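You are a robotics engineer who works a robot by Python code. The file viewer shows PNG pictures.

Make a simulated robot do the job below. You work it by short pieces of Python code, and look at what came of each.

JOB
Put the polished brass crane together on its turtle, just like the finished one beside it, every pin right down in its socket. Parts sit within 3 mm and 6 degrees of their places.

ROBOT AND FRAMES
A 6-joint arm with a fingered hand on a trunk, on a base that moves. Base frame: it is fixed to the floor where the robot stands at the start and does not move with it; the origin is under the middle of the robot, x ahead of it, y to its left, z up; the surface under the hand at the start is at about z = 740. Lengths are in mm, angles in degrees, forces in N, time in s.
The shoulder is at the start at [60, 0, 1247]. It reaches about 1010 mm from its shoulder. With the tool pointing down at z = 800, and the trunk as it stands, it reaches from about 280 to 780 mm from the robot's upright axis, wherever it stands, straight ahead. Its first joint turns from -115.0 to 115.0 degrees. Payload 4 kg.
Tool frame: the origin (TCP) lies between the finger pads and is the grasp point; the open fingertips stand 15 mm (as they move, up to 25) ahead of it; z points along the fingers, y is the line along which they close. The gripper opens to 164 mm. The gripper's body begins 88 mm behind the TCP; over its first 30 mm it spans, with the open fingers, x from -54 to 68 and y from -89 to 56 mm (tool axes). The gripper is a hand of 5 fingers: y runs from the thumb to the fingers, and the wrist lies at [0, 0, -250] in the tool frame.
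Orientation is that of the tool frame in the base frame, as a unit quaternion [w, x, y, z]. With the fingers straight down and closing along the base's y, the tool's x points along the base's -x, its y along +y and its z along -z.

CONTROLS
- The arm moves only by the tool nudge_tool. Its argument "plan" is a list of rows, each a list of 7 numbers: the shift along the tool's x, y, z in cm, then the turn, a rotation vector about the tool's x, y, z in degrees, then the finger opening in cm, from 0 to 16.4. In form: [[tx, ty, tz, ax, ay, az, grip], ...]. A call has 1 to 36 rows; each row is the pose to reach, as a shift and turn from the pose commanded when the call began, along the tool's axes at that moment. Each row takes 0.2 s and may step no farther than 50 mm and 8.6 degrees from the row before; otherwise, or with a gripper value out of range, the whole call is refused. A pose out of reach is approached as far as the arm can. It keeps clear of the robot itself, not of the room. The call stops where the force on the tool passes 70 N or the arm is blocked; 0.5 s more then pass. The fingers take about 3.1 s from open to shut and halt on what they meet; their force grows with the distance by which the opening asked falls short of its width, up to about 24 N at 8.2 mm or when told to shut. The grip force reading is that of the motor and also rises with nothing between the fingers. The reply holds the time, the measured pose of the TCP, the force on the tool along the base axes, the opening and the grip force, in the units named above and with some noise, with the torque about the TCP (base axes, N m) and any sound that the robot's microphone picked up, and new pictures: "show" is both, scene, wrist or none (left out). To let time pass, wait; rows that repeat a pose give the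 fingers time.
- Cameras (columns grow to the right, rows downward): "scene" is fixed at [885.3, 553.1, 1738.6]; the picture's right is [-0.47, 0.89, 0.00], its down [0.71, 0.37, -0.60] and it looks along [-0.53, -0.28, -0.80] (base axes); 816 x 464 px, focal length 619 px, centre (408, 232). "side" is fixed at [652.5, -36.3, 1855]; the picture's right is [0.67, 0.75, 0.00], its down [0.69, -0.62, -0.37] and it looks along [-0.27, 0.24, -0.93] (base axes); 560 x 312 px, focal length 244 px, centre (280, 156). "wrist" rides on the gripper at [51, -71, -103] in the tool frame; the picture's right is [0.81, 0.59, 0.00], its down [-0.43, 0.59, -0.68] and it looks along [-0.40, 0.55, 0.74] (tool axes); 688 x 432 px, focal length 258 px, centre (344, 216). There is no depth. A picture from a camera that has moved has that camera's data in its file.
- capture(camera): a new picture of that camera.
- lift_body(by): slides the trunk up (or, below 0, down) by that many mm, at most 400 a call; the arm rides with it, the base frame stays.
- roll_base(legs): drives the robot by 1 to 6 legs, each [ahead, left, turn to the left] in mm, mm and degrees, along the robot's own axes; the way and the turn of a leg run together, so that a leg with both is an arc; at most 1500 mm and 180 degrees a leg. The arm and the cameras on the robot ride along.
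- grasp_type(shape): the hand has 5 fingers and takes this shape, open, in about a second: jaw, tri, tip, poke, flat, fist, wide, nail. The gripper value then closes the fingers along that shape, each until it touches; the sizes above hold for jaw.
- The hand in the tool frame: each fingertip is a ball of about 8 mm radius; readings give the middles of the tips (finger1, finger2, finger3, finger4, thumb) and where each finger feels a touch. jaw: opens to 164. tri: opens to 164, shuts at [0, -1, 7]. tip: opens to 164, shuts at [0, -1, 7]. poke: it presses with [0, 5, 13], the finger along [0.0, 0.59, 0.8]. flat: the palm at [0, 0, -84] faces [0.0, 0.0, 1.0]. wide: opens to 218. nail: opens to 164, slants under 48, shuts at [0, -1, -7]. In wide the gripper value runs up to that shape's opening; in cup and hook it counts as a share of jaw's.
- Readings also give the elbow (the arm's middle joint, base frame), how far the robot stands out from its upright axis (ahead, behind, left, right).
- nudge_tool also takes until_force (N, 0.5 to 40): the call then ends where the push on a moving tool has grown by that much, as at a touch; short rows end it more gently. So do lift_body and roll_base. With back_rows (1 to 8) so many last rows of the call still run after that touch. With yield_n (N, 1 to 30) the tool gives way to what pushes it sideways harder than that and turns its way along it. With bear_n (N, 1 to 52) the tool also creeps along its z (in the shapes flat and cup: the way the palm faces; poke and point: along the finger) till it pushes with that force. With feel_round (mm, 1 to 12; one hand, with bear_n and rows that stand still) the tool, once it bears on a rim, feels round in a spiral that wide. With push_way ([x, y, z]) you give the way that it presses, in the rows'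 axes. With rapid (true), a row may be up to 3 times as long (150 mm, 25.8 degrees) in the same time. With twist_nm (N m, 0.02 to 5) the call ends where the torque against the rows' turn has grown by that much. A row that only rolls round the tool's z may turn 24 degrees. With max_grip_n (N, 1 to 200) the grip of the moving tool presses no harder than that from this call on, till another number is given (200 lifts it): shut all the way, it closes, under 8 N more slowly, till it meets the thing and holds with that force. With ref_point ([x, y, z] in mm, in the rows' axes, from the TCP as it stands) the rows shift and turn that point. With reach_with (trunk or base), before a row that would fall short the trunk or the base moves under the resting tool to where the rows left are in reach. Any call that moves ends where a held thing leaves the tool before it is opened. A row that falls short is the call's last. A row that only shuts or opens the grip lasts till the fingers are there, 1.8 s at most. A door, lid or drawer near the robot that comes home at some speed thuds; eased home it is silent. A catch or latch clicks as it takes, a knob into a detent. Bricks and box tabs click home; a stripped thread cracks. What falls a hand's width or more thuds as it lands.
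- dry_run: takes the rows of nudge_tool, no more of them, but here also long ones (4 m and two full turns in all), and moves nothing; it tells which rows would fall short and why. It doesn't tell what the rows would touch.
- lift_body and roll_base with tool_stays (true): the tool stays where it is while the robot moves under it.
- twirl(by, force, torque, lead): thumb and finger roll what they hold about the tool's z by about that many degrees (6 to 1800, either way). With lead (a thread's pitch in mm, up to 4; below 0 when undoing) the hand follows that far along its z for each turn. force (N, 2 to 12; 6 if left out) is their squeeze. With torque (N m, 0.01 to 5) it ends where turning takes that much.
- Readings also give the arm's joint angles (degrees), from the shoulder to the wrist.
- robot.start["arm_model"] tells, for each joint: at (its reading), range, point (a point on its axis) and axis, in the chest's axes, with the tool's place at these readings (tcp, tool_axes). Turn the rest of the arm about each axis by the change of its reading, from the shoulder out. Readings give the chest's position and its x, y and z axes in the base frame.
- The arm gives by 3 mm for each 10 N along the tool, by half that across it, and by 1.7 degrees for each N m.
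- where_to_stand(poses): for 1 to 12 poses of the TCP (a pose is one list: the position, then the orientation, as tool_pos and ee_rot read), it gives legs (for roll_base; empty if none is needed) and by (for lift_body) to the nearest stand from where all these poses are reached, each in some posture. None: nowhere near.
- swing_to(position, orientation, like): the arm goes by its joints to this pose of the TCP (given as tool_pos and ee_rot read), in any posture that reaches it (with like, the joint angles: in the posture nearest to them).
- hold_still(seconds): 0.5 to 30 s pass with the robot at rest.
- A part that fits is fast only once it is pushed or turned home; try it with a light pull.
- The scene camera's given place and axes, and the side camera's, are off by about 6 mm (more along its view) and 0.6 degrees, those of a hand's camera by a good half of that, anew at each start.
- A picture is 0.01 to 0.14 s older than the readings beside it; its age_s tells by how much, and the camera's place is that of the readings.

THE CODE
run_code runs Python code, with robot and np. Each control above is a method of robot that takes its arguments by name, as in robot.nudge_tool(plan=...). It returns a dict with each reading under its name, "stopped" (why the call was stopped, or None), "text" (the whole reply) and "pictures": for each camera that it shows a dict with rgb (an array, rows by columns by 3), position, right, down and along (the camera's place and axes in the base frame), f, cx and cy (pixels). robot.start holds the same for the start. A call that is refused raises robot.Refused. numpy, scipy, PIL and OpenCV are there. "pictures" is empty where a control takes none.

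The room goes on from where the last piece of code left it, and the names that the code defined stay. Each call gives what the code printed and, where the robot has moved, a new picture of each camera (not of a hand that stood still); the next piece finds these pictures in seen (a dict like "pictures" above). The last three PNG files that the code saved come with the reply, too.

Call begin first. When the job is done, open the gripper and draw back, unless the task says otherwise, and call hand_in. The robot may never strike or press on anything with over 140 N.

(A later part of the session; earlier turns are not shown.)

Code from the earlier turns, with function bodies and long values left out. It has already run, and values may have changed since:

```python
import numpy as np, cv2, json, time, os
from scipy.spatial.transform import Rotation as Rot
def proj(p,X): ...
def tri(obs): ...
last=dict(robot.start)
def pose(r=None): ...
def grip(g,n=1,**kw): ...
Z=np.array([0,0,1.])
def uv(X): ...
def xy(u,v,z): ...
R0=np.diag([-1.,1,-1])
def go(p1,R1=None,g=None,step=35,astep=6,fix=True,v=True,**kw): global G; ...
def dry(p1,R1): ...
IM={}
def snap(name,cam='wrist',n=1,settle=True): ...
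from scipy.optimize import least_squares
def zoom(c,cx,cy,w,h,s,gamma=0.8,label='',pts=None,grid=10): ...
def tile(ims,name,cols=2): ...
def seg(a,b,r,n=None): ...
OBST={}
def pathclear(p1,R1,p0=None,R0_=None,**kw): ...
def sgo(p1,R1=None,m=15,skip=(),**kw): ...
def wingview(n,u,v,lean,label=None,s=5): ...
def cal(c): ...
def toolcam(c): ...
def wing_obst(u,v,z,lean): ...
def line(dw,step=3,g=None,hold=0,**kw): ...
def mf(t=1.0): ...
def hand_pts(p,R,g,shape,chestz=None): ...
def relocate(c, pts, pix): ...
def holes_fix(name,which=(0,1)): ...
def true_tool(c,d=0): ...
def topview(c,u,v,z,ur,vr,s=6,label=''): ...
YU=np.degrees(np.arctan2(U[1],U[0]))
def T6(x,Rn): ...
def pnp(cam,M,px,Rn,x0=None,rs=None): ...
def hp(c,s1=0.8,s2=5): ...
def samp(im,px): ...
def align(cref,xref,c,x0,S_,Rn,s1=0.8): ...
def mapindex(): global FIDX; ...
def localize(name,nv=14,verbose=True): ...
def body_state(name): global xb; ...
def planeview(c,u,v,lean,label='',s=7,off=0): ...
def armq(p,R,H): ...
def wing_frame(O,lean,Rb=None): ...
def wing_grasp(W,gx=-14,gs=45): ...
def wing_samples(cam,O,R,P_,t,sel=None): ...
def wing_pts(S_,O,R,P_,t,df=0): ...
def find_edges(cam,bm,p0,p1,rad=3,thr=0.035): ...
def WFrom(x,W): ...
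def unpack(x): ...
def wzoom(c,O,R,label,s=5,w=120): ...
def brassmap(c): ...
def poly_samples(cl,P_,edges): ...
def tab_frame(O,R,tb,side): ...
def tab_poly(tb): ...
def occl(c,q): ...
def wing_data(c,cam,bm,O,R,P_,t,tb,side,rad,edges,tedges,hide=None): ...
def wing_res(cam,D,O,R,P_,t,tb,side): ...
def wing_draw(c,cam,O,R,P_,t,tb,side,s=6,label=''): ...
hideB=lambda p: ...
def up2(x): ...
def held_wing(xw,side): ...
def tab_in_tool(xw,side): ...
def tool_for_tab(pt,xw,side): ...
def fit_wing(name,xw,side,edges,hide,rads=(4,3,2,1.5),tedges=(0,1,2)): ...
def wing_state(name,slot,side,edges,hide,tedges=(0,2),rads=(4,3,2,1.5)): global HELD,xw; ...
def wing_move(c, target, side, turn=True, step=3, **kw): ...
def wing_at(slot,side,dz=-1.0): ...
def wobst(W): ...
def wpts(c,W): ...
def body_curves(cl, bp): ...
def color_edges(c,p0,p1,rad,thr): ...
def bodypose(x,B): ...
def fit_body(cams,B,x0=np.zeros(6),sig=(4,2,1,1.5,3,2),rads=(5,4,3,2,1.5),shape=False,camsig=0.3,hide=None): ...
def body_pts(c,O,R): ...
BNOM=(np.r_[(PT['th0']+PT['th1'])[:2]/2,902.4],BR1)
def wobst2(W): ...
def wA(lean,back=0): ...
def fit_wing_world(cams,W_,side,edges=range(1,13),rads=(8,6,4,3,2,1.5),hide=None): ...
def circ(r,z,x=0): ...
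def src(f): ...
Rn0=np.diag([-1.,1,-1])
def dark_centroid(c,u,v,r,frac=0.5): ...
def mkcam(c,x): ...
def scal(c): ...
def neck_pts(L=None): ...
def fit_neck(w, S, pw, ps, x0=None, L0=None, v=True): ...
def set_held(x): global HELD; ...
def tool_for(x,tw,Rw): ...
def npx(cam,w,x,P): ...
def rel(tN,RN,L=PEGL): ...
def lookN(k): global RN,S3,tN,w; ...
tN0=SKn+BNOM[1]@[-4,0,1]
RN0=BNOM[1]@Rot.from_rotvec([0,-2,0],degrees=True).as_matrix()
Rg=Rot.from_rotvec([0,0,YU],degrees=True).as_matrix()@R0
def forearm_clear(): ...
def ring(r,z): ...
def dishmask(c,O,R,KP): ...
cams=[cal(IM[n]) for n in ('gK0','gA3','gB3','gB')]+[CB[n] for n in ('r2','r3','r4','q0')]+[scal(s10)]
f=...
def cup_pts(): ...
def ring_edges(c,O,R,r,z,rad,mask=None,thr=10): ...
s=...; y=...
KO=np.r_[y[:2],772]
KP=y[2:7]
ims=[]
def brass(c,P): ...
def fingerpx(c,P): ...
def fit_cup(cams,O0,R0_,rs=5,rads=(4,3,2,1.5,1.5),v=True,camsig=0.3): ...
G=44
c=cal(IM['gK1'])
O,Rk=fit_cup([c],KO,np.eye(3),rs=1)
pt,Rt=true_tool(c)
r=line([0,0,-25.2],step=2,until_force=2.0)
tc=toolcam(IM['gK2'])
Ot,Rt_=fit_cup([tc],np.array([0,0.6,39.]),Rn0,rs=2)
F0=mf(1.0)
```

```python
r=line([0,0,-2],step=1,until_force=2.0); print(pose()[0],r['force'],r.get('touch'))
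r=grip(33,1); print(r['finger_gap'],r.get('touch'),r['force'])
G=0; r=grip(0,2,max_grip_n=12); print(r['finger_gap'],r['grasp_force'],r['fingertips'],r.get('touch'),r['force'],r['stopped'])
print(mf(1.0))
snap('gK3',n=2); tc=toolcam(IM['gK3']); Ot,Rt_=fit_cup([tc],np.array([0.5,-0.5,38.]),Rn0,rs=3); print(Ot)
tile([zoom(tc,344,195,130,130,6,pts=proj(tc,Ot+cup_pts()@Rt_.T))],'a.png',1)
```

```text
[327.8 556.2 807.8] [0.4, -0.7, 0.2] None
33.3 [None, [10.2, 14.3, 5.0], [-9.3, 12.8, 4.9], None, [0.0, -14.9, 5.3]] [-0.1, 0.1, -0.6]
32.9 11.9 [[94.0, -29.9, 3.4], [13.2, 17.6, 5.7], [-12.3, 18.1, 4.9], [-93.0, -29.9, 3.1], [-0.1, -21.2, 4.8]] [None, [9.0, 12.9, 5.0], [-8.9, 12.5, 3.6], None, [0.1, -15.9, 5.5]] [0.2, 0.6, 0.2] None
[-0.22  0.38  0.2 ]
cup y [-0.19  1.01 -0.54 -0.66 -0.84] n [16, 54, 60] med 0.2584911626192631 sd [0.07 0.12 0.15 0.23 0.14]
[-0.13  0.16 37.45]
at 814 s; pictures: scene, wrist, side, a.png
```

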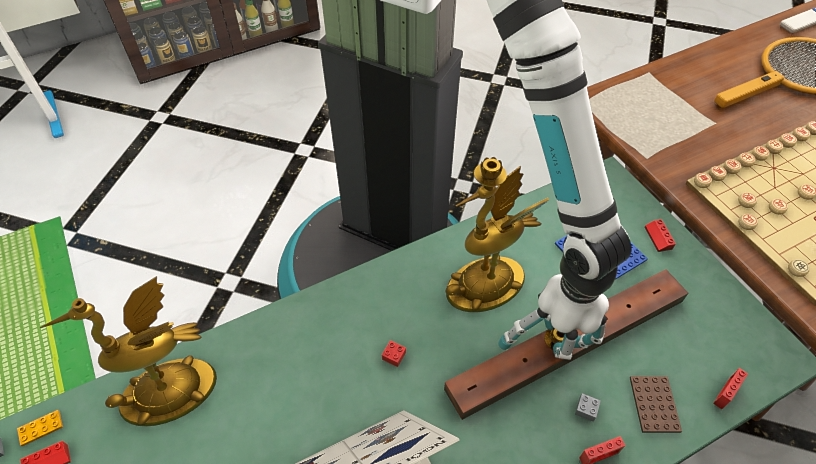

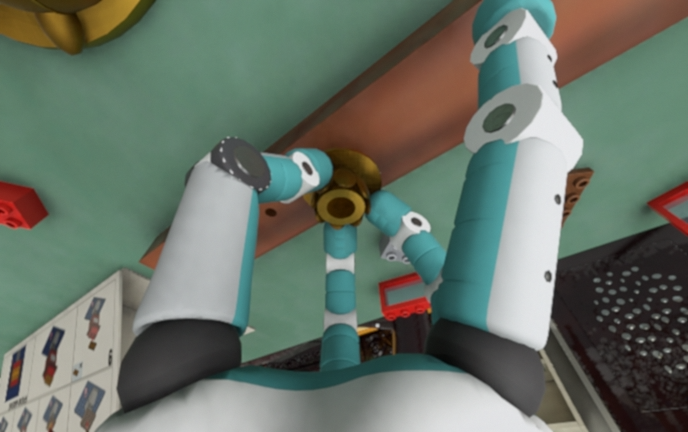

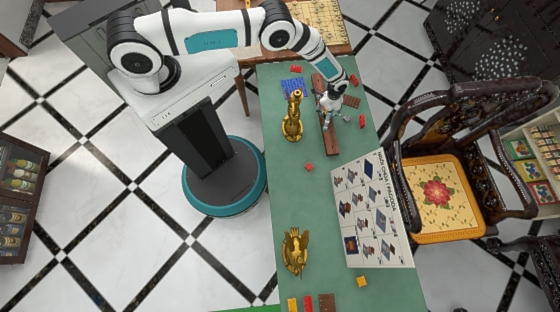

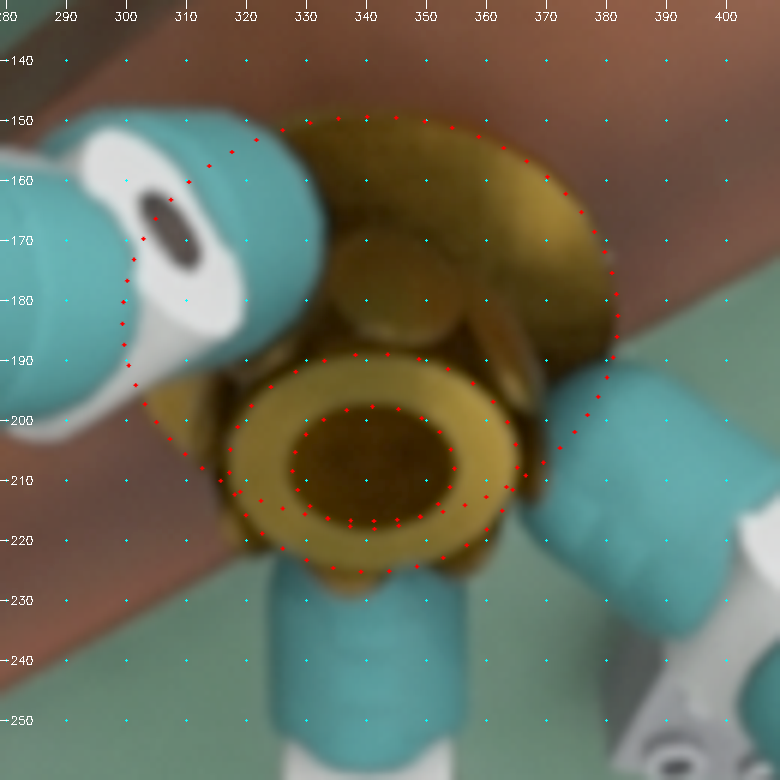

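```python
def cupchk(name,n=2):
    global Ot,Rt_,tc
    snap(name,n=n); tc=toolcam(IM[name]); Ot,Rt_=fit_cup([tc],Ot,Rn0,rs=3,v=False)
    print(name,last['t'],'O',Ot,'tilt',Rot.from_matrix(Rn0.T@Rt_).as_rotvec(degrees=True),last['finger_gap'],last.get('touch'))
    return zoom(tc,344,190,110,110,6,pts=proj(tc,Ot+cup_pts()@Rt_.T),label=name)
r=line([0,0,7],step=1,until_force=6); print(r['force'],mf(1.0))
a=cupchk('gK4'); print(mf(5.0)); b=cupchk('gK5')
tile([a,b],'a.png')
```

```text
[0.3, 0.9, -1.5] [ 0.05  0.73 -1.03]
gK4 817.0 O [-0.2   0.48 37.61] tilt [-0.27 -0.94  0.  ] 32.6 [None, [10.4, 12.8, 5.2], [-8.8, 12.9, 5.4], None, [0.2, -16.1, 5.3]]
[ 0.16  0.2  -1.11]
gK5 822.5 O [ 0.29  0.17 37.46] tilt [-0.39  0.32  0.  ] 32.6 [None, [9.6, 12.8, 5.2], [-10.2, 13.3, 5.3], None, [0.4, -15.9, 5.5]]
at 822 s; pictures: scene, wrist, side, a.png
```

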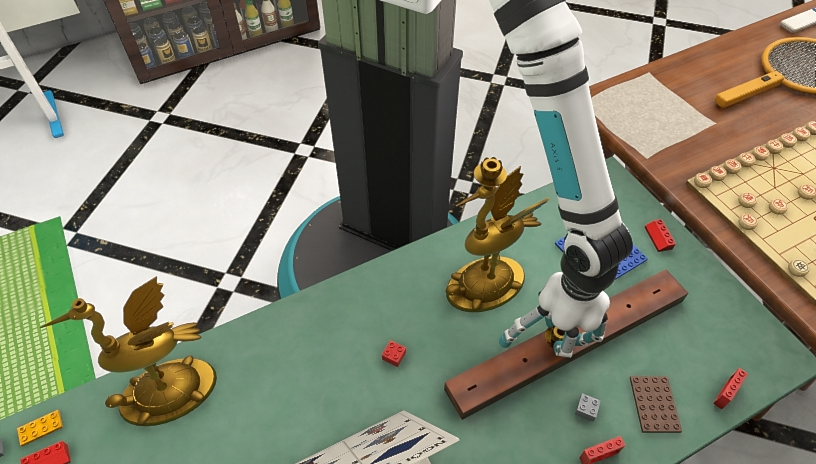

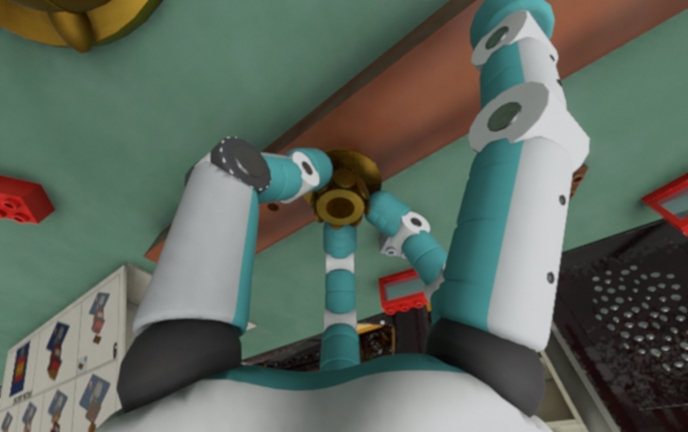

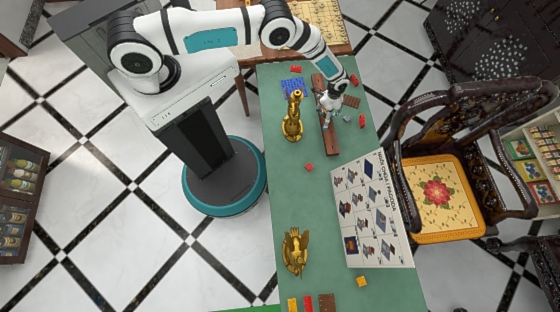

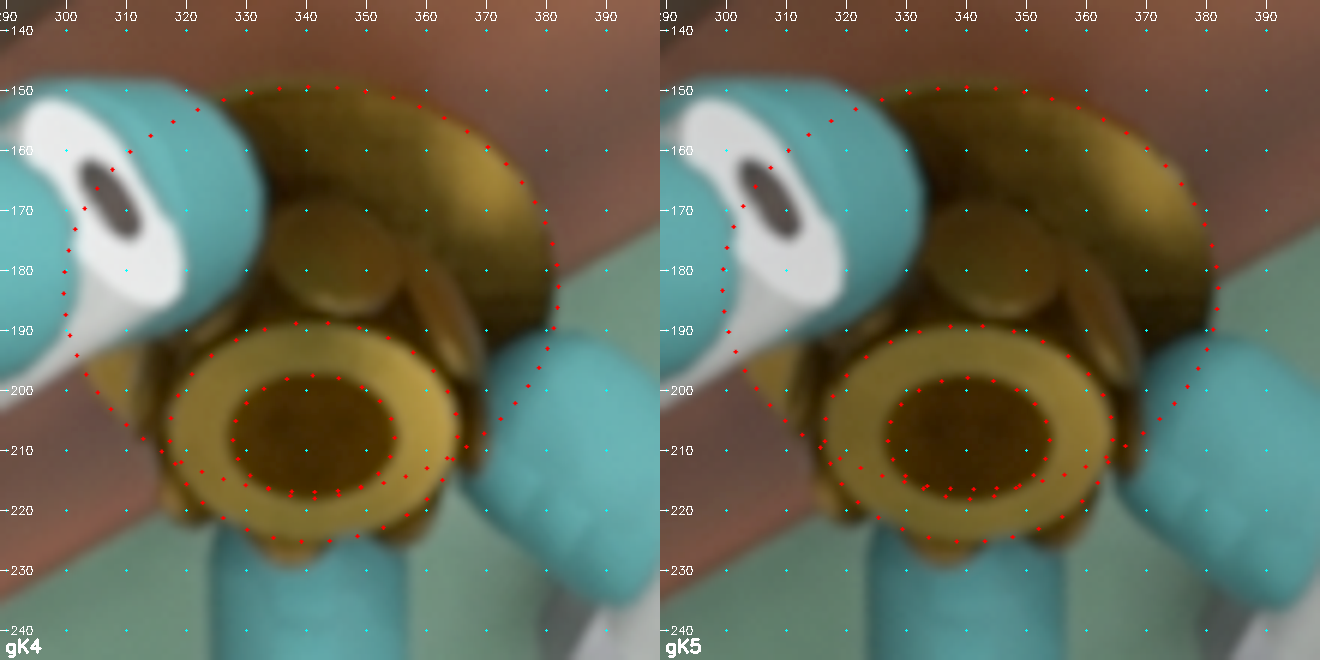

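```python
r=line([0,0,24],step=1.5,until_force=6); print(r['force'],mf(1.0))
a=cupchk('gK6'); print(mf(6.0)); b=cupchk('gK7'); print(mf(6.0)); c_=cupchk('gK8')
sK=scal(snap('sK0',cam='scene',n=4,settle=False))
tile([a,b,c_,zoom(sK,565,330,80,80,8)],'a.png')
```

```text
[0.2, 0.0, 0.0] [ 0.02  0.12 -0.85]
gK6 827.7 O [ 0.23  0.27 37.5 ] tilt [-0.4   0.19  0.  ] 32.7 [None, [9.2, 13.0, 5.2], [-8.8, 12.7, 5.7], None, [-0.1, -15.2, 4.8]]
[ 0.05  0.06 -1.06]
gK7 834.2 O [ 0.62  0.49 37.62] tilt [-0.13  0.45  0.  ] 31.4 [None, [10.1, 13.8, 4.6], [-8.9, 12.5, 5.4], None, [-0.2, -15.5, 5.1]]
[-0.1  -0.12 -1.15]
gK8 840.7 O [ 0.23  0.4  37.5 ] tilt [-0.47 -0.45  0.  ] 31.7 [None, [10.0, 14.0, 5.3], [-8.9, 13.0, 5.4], None, [-0.3, -15.2, 4.9]]
at 841 s; pictures: scene, wrist, side, a.png
```

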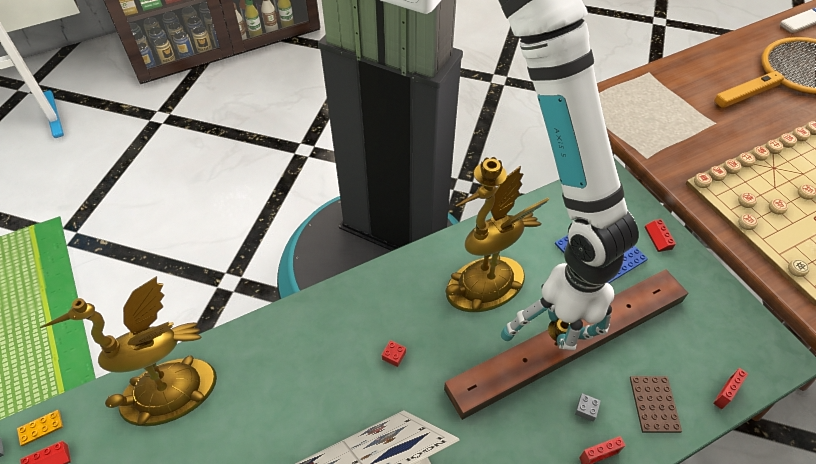

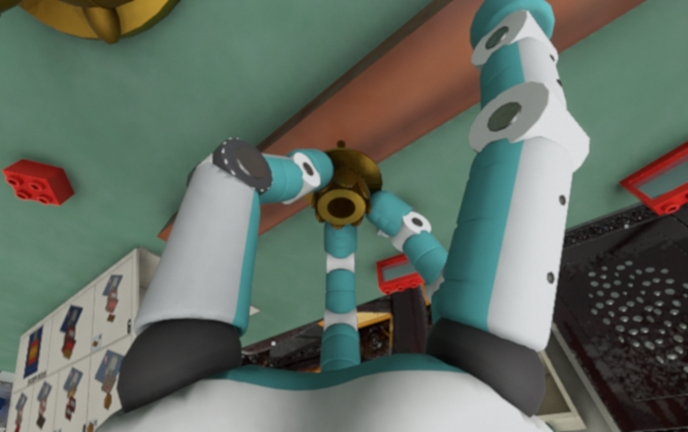

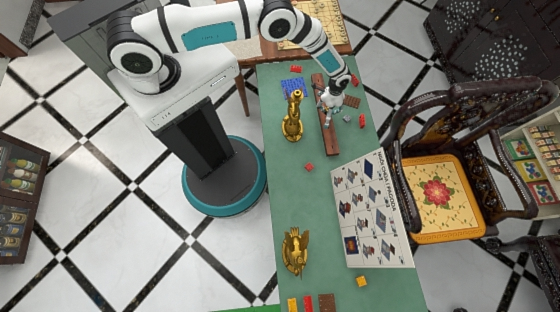

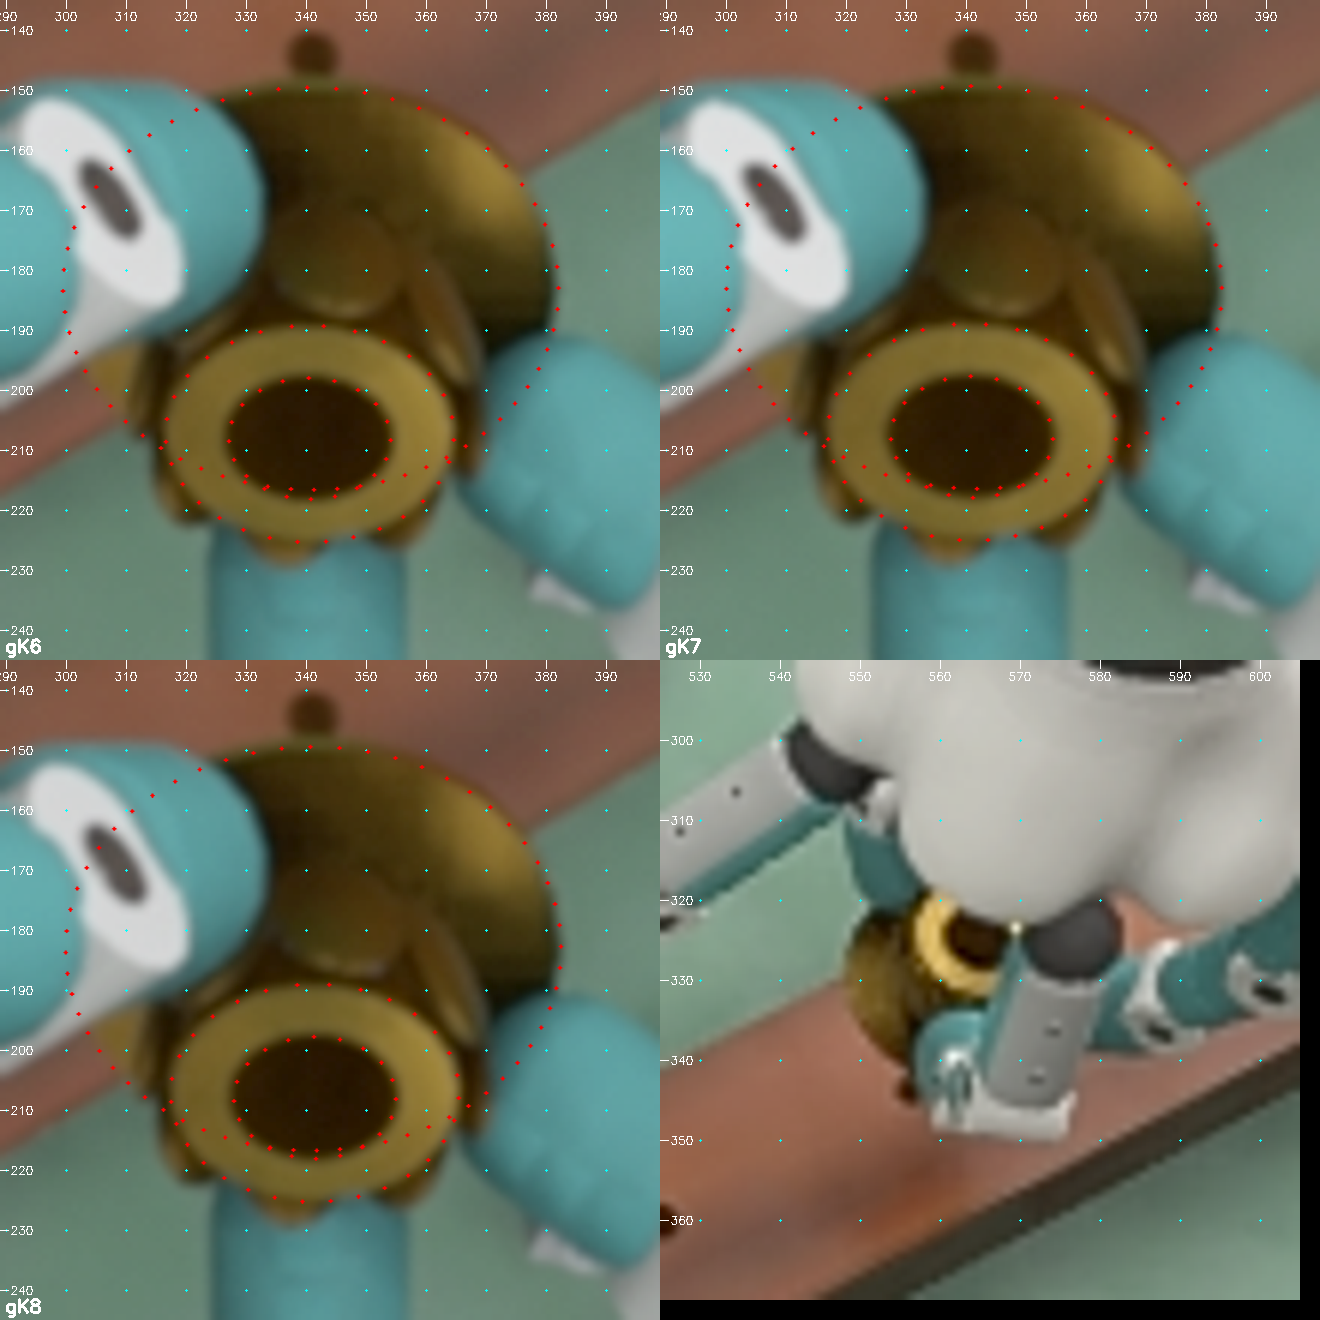

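```python
del OBST['cup']
HELD=np.vstack([seg((0,0,20),(0,0,52),5),[[0,0,8,17]],np.c_[ring(20,17.5)[::5],np.full(12,5)]])
HT=tN0+RN0@[0,0,117.5]; print(uv(HT))
RK=Rot.from_rotvec([0,0,YU-3.4],degrees=True).as_matrix()@R0
way=[(xy(-50,655,1100),Rg),(xy(60,660,1130),Rg),(xy(260,580,1140),Rg),(xy(480,470,1160),RK),(HT+Z*95,RK)]
p0,R0_=pose()
for q,Rq in way:
    c=pathclear(q,Rq,p0,R0_); print(uv(q),min(c,key=c.get),min(c.values()),dry(q,Rq)); p0,R0_=q,Rq
print(dry(HT+Z*37,RK))
line([0,0,20],step=5)
for q,Rq in way:
    r=sgo(q,Rq,m=15,step=18,astep=2)
    print(r['finger_gap'],r.get('touch'))
    if r['stopped']: break
a=cupchk('pK0'); w=localize('pK0'); S3=scal(snap('sK1',cam='scene',n=4,settle=False))
tile([zoom(w,344,160,160,160,5),zoom(S3,80,300,100,100,8)],'a.png')
```

```text
[ 592.52  399.55 1050.08]
[ -50.  655. 1100.] rack 11 every row is in reach
fingertips at the last pose, as now bent (base frame): [[244.0, 592.0, 1095.0], [333.0, 587.0, 1095.0], [354.0, 571.0, 1095.0], [389.0, 490.0, 1095.0], [321.0, 548.0, 1095.0]]
[  60.  660. 1130.] ref 122 every row is in reach
fingertips at the last pose, as now bent (base frame): [[337.0, 533.0, 1125.0], [426.0, 528.0, 1125.0], [446.0, 512.0, 1125.0], [482.0, 431.0, 1125.0], [414.0, 488.0, 1125.0]]
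[ 260.  580. 1140.] ref 107 every row is in reach
fingertips at the last pose, as now bent (base frame): [[455.0, 353.0, 1134.0], [544.0, 348.0, 1135.0], [564.0, 332.0, 1135.0], [600.0, 251.0, 1134.0], [532.0, 308.0, 1134.0]]
[ 480.  470. 1160.] neck 106 every row is in reach
fingertips at the last pose, as now bent (base frame): [[573.0, 142.0, 1154.0], [662.0, 131.0, 1154.0], [682.0, 114.0, 1154.0], [713.0, 31.0, 1153.0], [648.0, 93.0, 1154.0]]
[ 592.52  399.55 1145.08] neck 31 every row is in reach
fingertips at the last pose, as now bent (base frame): [[625.0, 19.0, 1138.0], [714.0, 9.0, 1138.0], [734.0, -8.0, 1138.0], [765.0, -91.0, 1138.0], [700.0, -30.0, 1138.0]]
every row is in reach
fingertips at the last pose, as now bent (base frame): [[626.0, 20.0, 1080.0], [714.0, 10.0, 1080.0], [734.0, -7.0, 1080.0], [765.0, -91.0, 1080.0], [700.0, -29.0, 1080.0]]
at uv [ -49.77  653.92 1100.2 ] err [-0.43 -1.02  0.2 ] ang 0.19 F [0.4, -0.3, -2.0] gap 31.8 J [-64.1, 50.2, 0.0, 81.6, 0.0, 47.8, 9.0]
31.8 [None, [10.6, 14.2, 4.6], [-9.4, 13.0, 4.6], None, [0.7, -14.6, 4.3]]
at uv [  61.78  659.18 1130.  ] err [ 0.99 -1.69  0.  ] ang 0.19 F [0.3, 0.7, -0.8] gap 31.8 J [-53.9, 46.8, 0.0, 82.8, 0.0, 50.1, -1.3]
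31.8 [None, [9.7, 14.2, 5.7], [-8.5, 12.9, 5.0], None, [-0.2, -14.4, 5.1]]
at uv [ 258.57  578.95 1139.4 ] err [-1.77 -0.05 -0.6 ] ang 0.41 F [0.3, -0.7, -0.8] gap 31.9 J [-33.9, 40.7, 0.0, 92.5, 0.3, 46.6, -21.0]
31.9 [None, [10.1, 13.8, 5.2], [-9.6, 12.5, 5.2], None, [0.1, -14.1, 5.0]]
at uv [ 480.82  470.62 1160.3 ] err [1.02 0.04 0.3 ] ang 0.20 F [0.4, -0.5, -1.5] gap 31.9 J [-10.3, 42.8, 0.0, 85.3, 0.2, 51.9, -41.7]
31.9 [None, [9.9, 14.1, 5.2], [-9.5, 13.3, 4.5], None, [-0.2, -15.2, 4.5]]
at uv [ 592.07  399.23 1144.8 ] err [-0.56 -0.01 -0.28] ang 0.36 F [-0.4, -0.4, 0.3] gap 31.7 J [1.0, 50.1, 0.0, 74.3, -0.3, 55.4, -52.6]
31.7 [None, [10.0, 13.5, 5.3], [-9.5, 14.0, 4.6], None, [1.0, -14.5, 5.2]]
pK0 857.6 O [ 0.23 -0.08 36.5 ] tilt [-0.73 -1.17  0.  ] 31.6 [None, [9.9, 13.9, 4.8], [-8.7, 13.9, 4.9], None, [-0.2, -15.5, 5.5]]
loc pK0 n 111 inl 70 x [ 0.77  0.13  0.84  0.08  0.03 -0.04] sd [0.24 0.33 0.22]
at 858 s; pictures: scene, wrist, side, a.png
```

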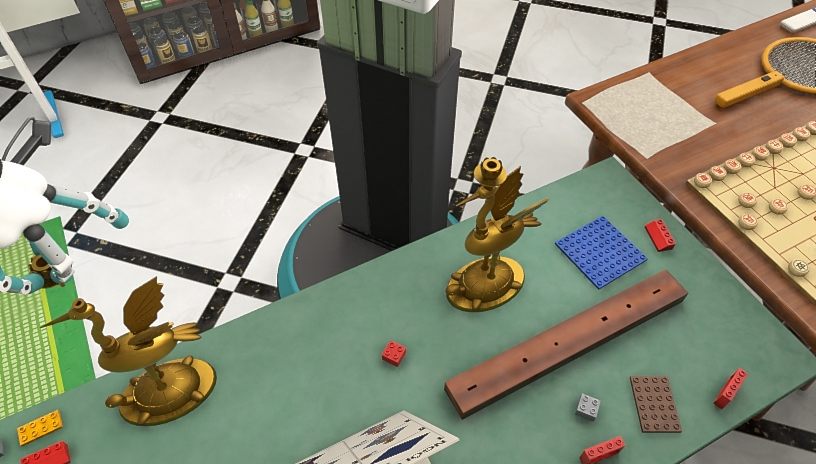

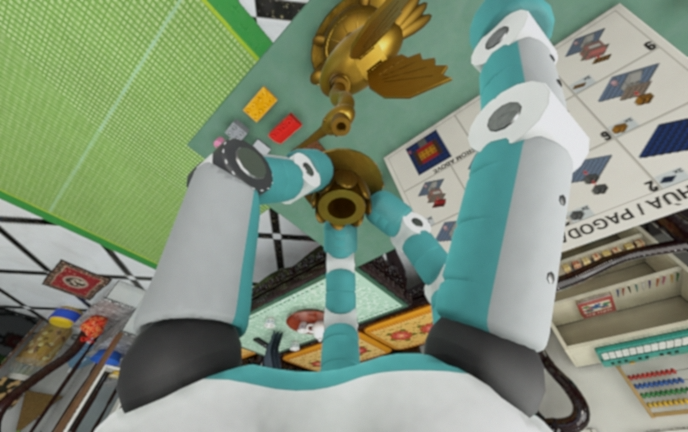

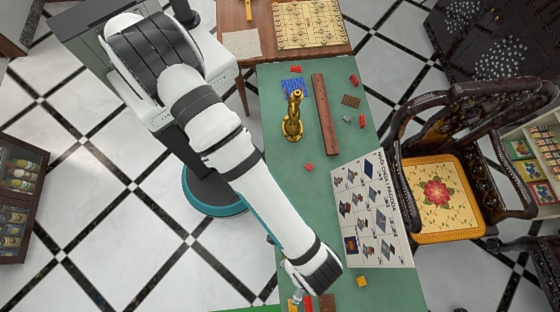

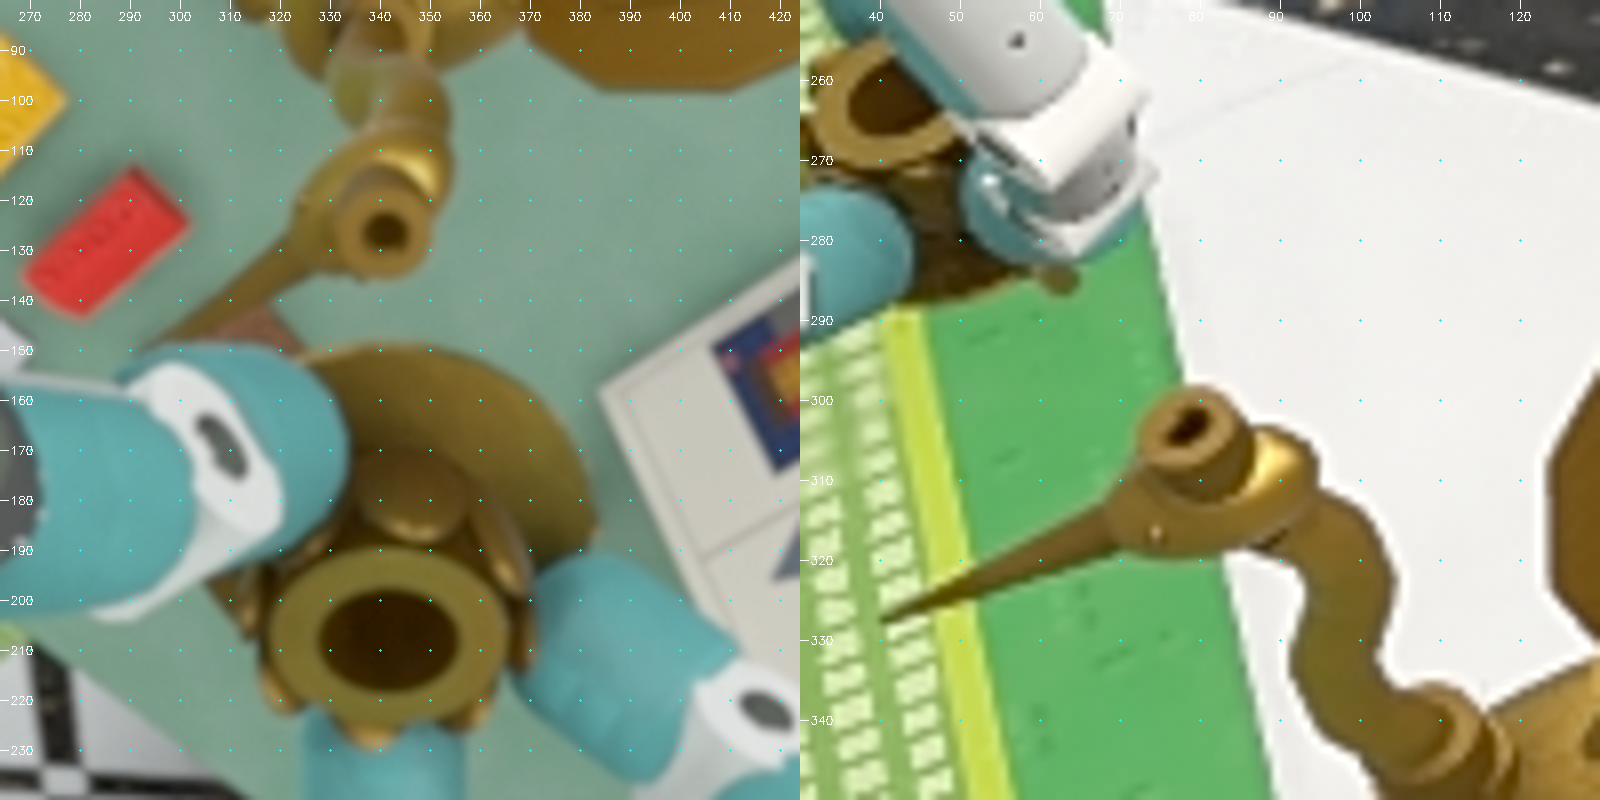

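```python
def fit_top(cams,H0,R=None,rads=(4,3,2,1.5,1.5),camsig=0.3,v=True):
    R=RN0 if R is None else R
    y=np.r_[0,0,0,7.5,np.zeros(3*len(cams))]
    for rad in rads:
        D=[ring_edges(c,H0+y[:3]-y[4+3*i:7+3*i],R,y[3],0,min(rad,2.5),thr=6) for i,c in enumerate(cams)]
        def f(y):
            r=[]
            for i,(c,(q,n,ok)) in enumerate(zip(cams,D)):
                e=((proj(c,H0+y[:3]-y[4+3*i:7+3*i]+ring(y[3],0)@R.T)-q)*n).sum(1)[ok]/0.3; r.append(np.sign(e)*np.sqrt(2*np.log1p(e**2/2)))
            return np.concatenate(r+[y[4:]/camsig])
        s=least_squares(f,y); y=s.x
    if v: print('top',uv(H0+y[:3]),y[3],y[4:].reshape(-1,3))
    return H0+y[:3],y
wv0=localize('vN0',verbose=False); wv1=localize('vN1',verbose=False)
X,e=tri([(w,340.8,126.3),(wv0,346.5,162.5),(S3,78.5,303.5)]); print(uv(X),e)
cams=[w,wv0,wv1,S3]
HT,yy=fit_top(cams,X)
pt,Rt=true_tool(w)
O,Rk=fit_cup([w,S3],pt+Rt@Ot,Rt@Rt_,rs=3)
print('cup in tool',Rt.T@(O-pt),Rot.from_matrix(Rn0.T@Rt.T@Rk).as_rotvec(degrees=True))
ims=[]
for i,c in enumerate(cams):
    pp=proj(c,HT+ring(7.5,0)[::2]@RN0.T); m=pp.mean(0); ims.append(zoom(c,m[0],m[1],40,40,12,pts=np.vstack([pp,m])))
PINL=13
def cup_all(): return np.vstack([cup_pts(),ring(2.3,-PINL)[::6],[[0,0,-PINL]]])
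ims.append(zoom(S3,52,274,40,40,12,pts=proj(S3,O+cup_all()@Rk.T))); ims.append(zoom(w,342,190,96,96,5,pts=proj(w,O+cup_all()@Rk.T)))
tile(ims,'a.png',3)
```

```text
[ 592.36  398.73 1048.43] [[0.1, 0.3], [0.0, -0.7], [-0.2, 0.1]]
top [ 592.32  398.96 1049.2 ] 7.651423244979374 [[ 0.07  0.13  0.15]
 [-0.58  0.13 -0.31]
 [ 0.28 -0.17  0.14]
 [ 0.23 -0.09  0.02]]
cup y [ 0.25  0.1  -0.34  0.02  0.09 -0.49 -0.15  0.28] n [18, 39, 60] med 0.19428647673009095 sd [0.13 0.07 0.15 0.25 0.2 ]
cup in tool [ 0.14  0.16 36.85] [-0.71 -1.09 -0.  ]
at 858 s; pictures: a.png
```

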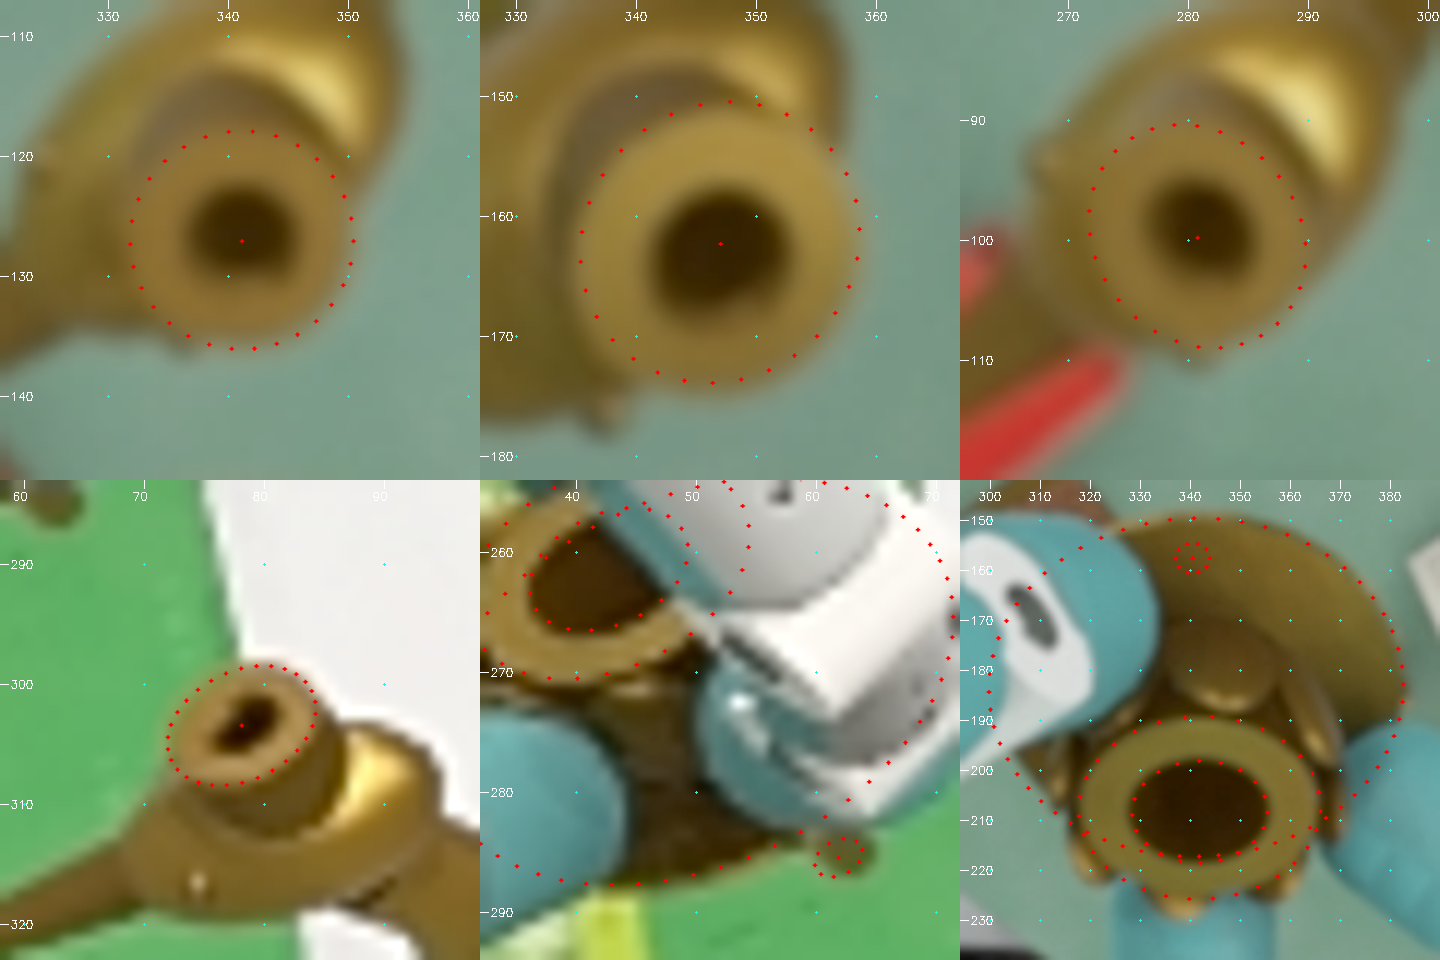

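```python
Ot=np.array([0.45,0.2,36.9]); Rt_=Rn0@Rot.from_rotvec([-0.5,-0.3,0],degrees=True).as_matrix()
RH=BNOM[1]@Rot.from_rotvec([0,-1.8,0],degrees=True).as_matrix()
RK2=RH@Rt_.T
p,R=pose(); pt,Rt=true_tool(w)
tgt=HT+RH[:,2]*33-RK2@Ot
go(p+(tgt-pt),RK2,step=4,astep=0.5,fix=False,until_force=2.5)
def lookK(k):
    global w,S3,O,Rk
    snap(f'pK{k}',n=2); S3=scal(snap(f'sK{k+1}',cam='scene',n=4,settle=False)); w=localize(f'pK{k}')
    pt,Rt=true_tool(w); O,Rk=fit_cup([w],pt+Rt@Ot,Rt@Rt_,rs=0.4)
    print('in tool',Rt.T@(O-pt),'tip in hole frame',RH.T@(O-Rk[:,2]*PINL-HT),'rot',Rot.from_matrix(RH.T@Rk).as_rotvec(degrees=True))
    W=np.vstack([O+cup_all()@Rk.T,HT+ring(7.5,0)[::2]@RH.T,HT]); m=proj(S3,HT)
    tile([zoom(w,342,175,88,88,8,pts=proj(w,W)),zoom(w,342,145,44,44,16,pts=proj(w,W)),zoom(S3,m[0]-5,m[1]-6,44,44,16,pts=proj(S3,W)),zoom(S3,m[0]-5,m[1]-6,44,44,16)],'a.png')
lookK(1)
```

```text
at uv [ 590.92  398.42 1119.7 ] err [ 0.97 -0.22  0.81] ang 0.20 F [1.2, 0.5, -1.4] gap 32.2 J [1.0, 51.2, 0.0, 76.6, -0.2, 50.6, -52.7]
loc pK1 n 105 inl 68 x [ 0.18 -0.66  0.72 -0.01 -0.1   0.08] sd [0.24 0.32 0.22]
cup y [ 0.3   0.55 -0.55  0.53 -0.36] n [22, 41, 60] med 0.26479823293050486 sd [0.14 0.06 0.17 0.22 0.18]
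in tool [ 0.38  1.09 37.45] tip in hole frame [-0.2   1.22 19.44] rot [ 0.78 -0.05  0.07]
at 861 s; pictures: scene, wrist, side, a.png
```

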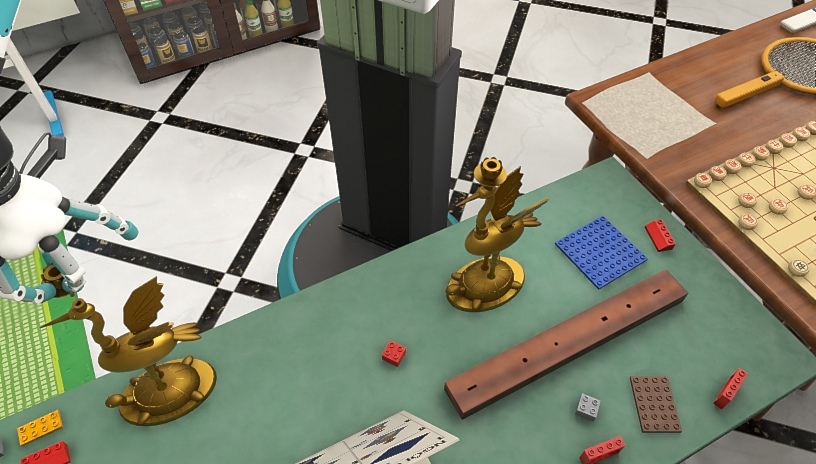

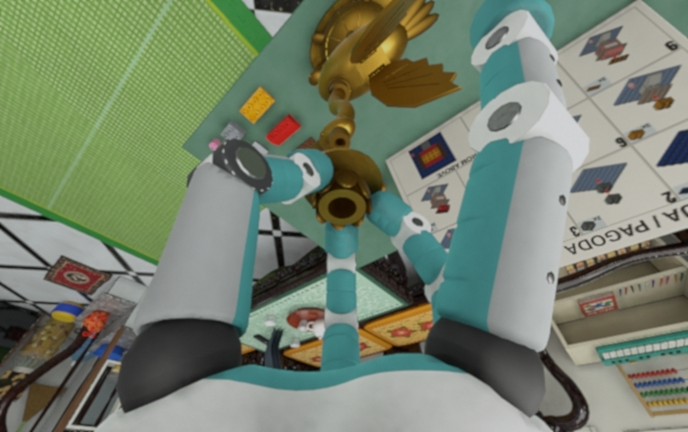

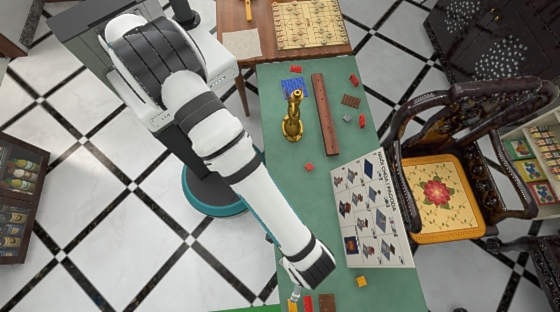

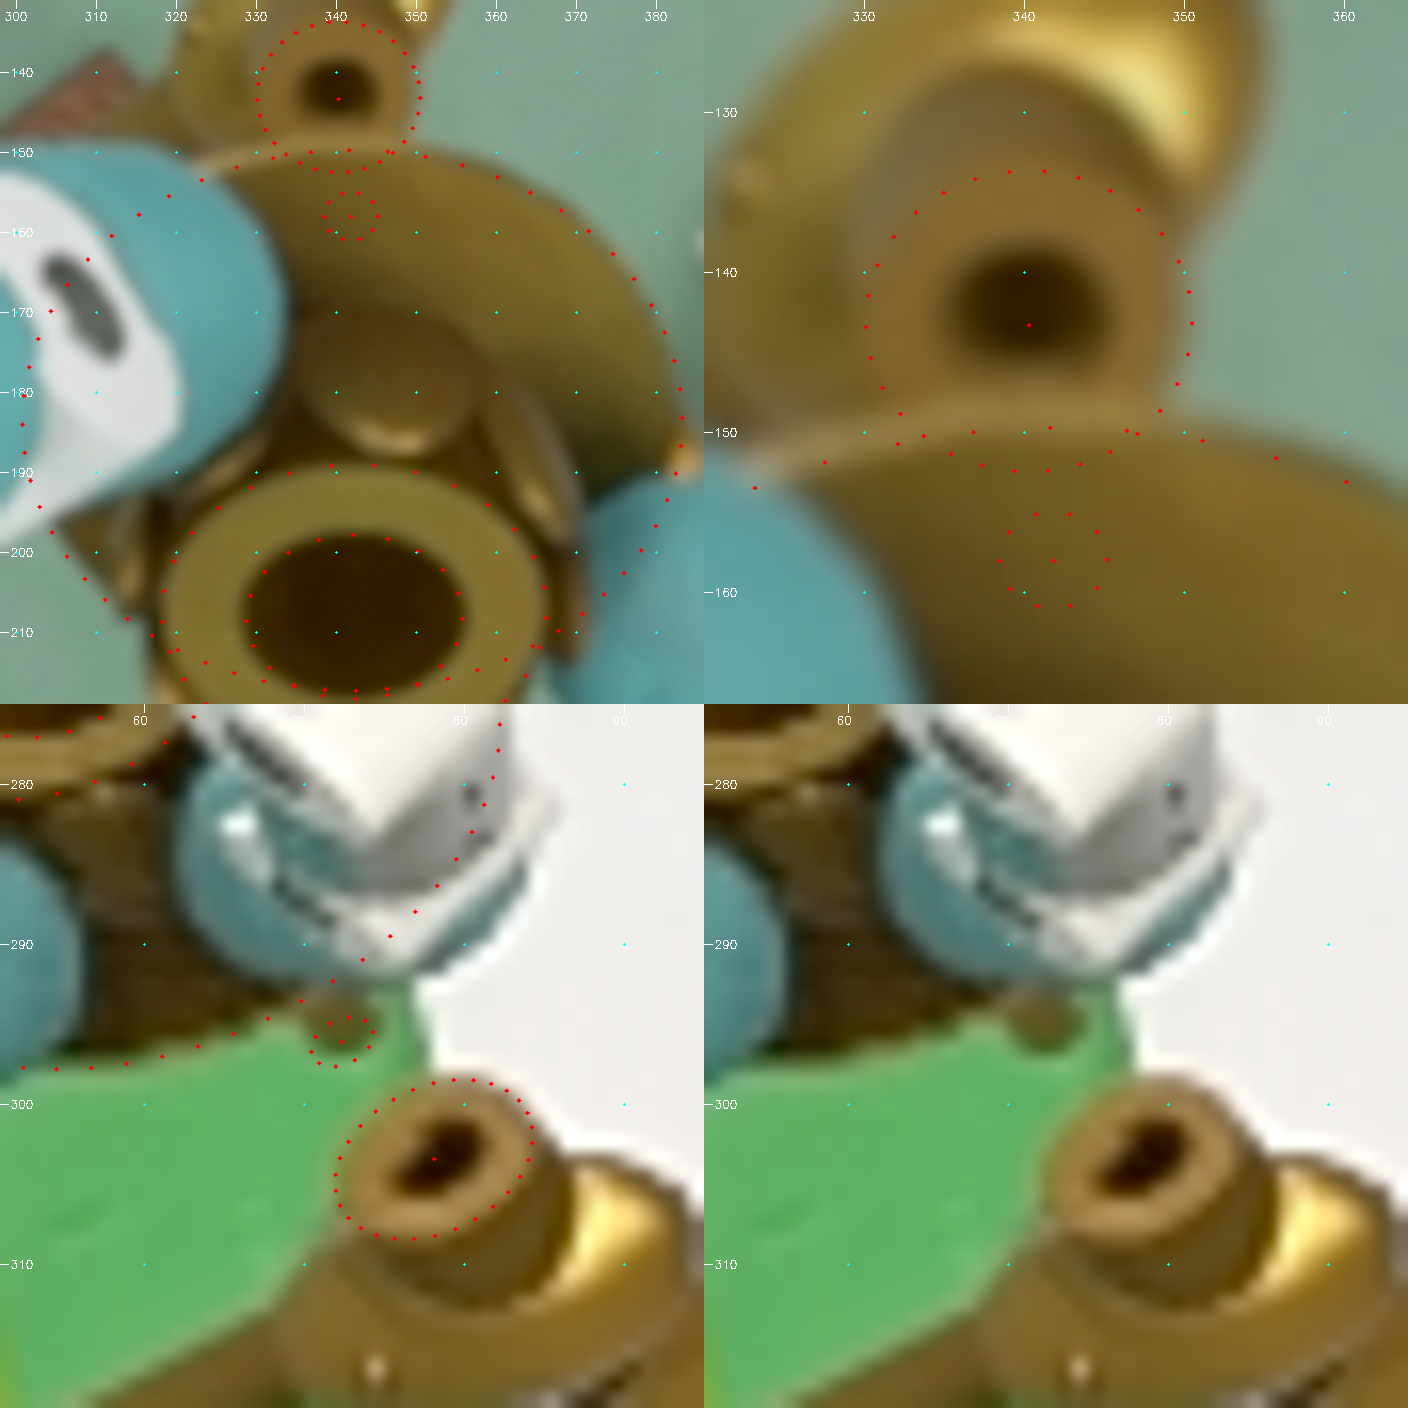

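```python
Ot=np.array([0.5,0.6,37.1]); Rt_=Rn0@Rot.from_rotvec([-0.3,-0.5,0],degrees=True).as_matrix()
r=line(RH@[0.4,-0.8,-14],step=2,until_force=2.0); print(r['force'])
lookK(2)
```

```text
[0.0, 0.9, -1.1]
loc pK2 n 104 inl 68 x [ 0.69  0.03  0.2  -0.01  0.07 -0.05] sd [0.23 0.35 0.22]
cup y [ 0.65  0.14 -0.76  0.15 -0.23] n [18, 43, 60] med 0.25801791165074733 sd [0.13 0.06 0.16 0.21 0.18]
in tool [-0.03  1.18 37.87] tip in hole frame [0.6  0.29 5.77] rot [ 0.59 -0.14  0.08]
at 863 s; pictures: scene, wrist, side, a.png
```

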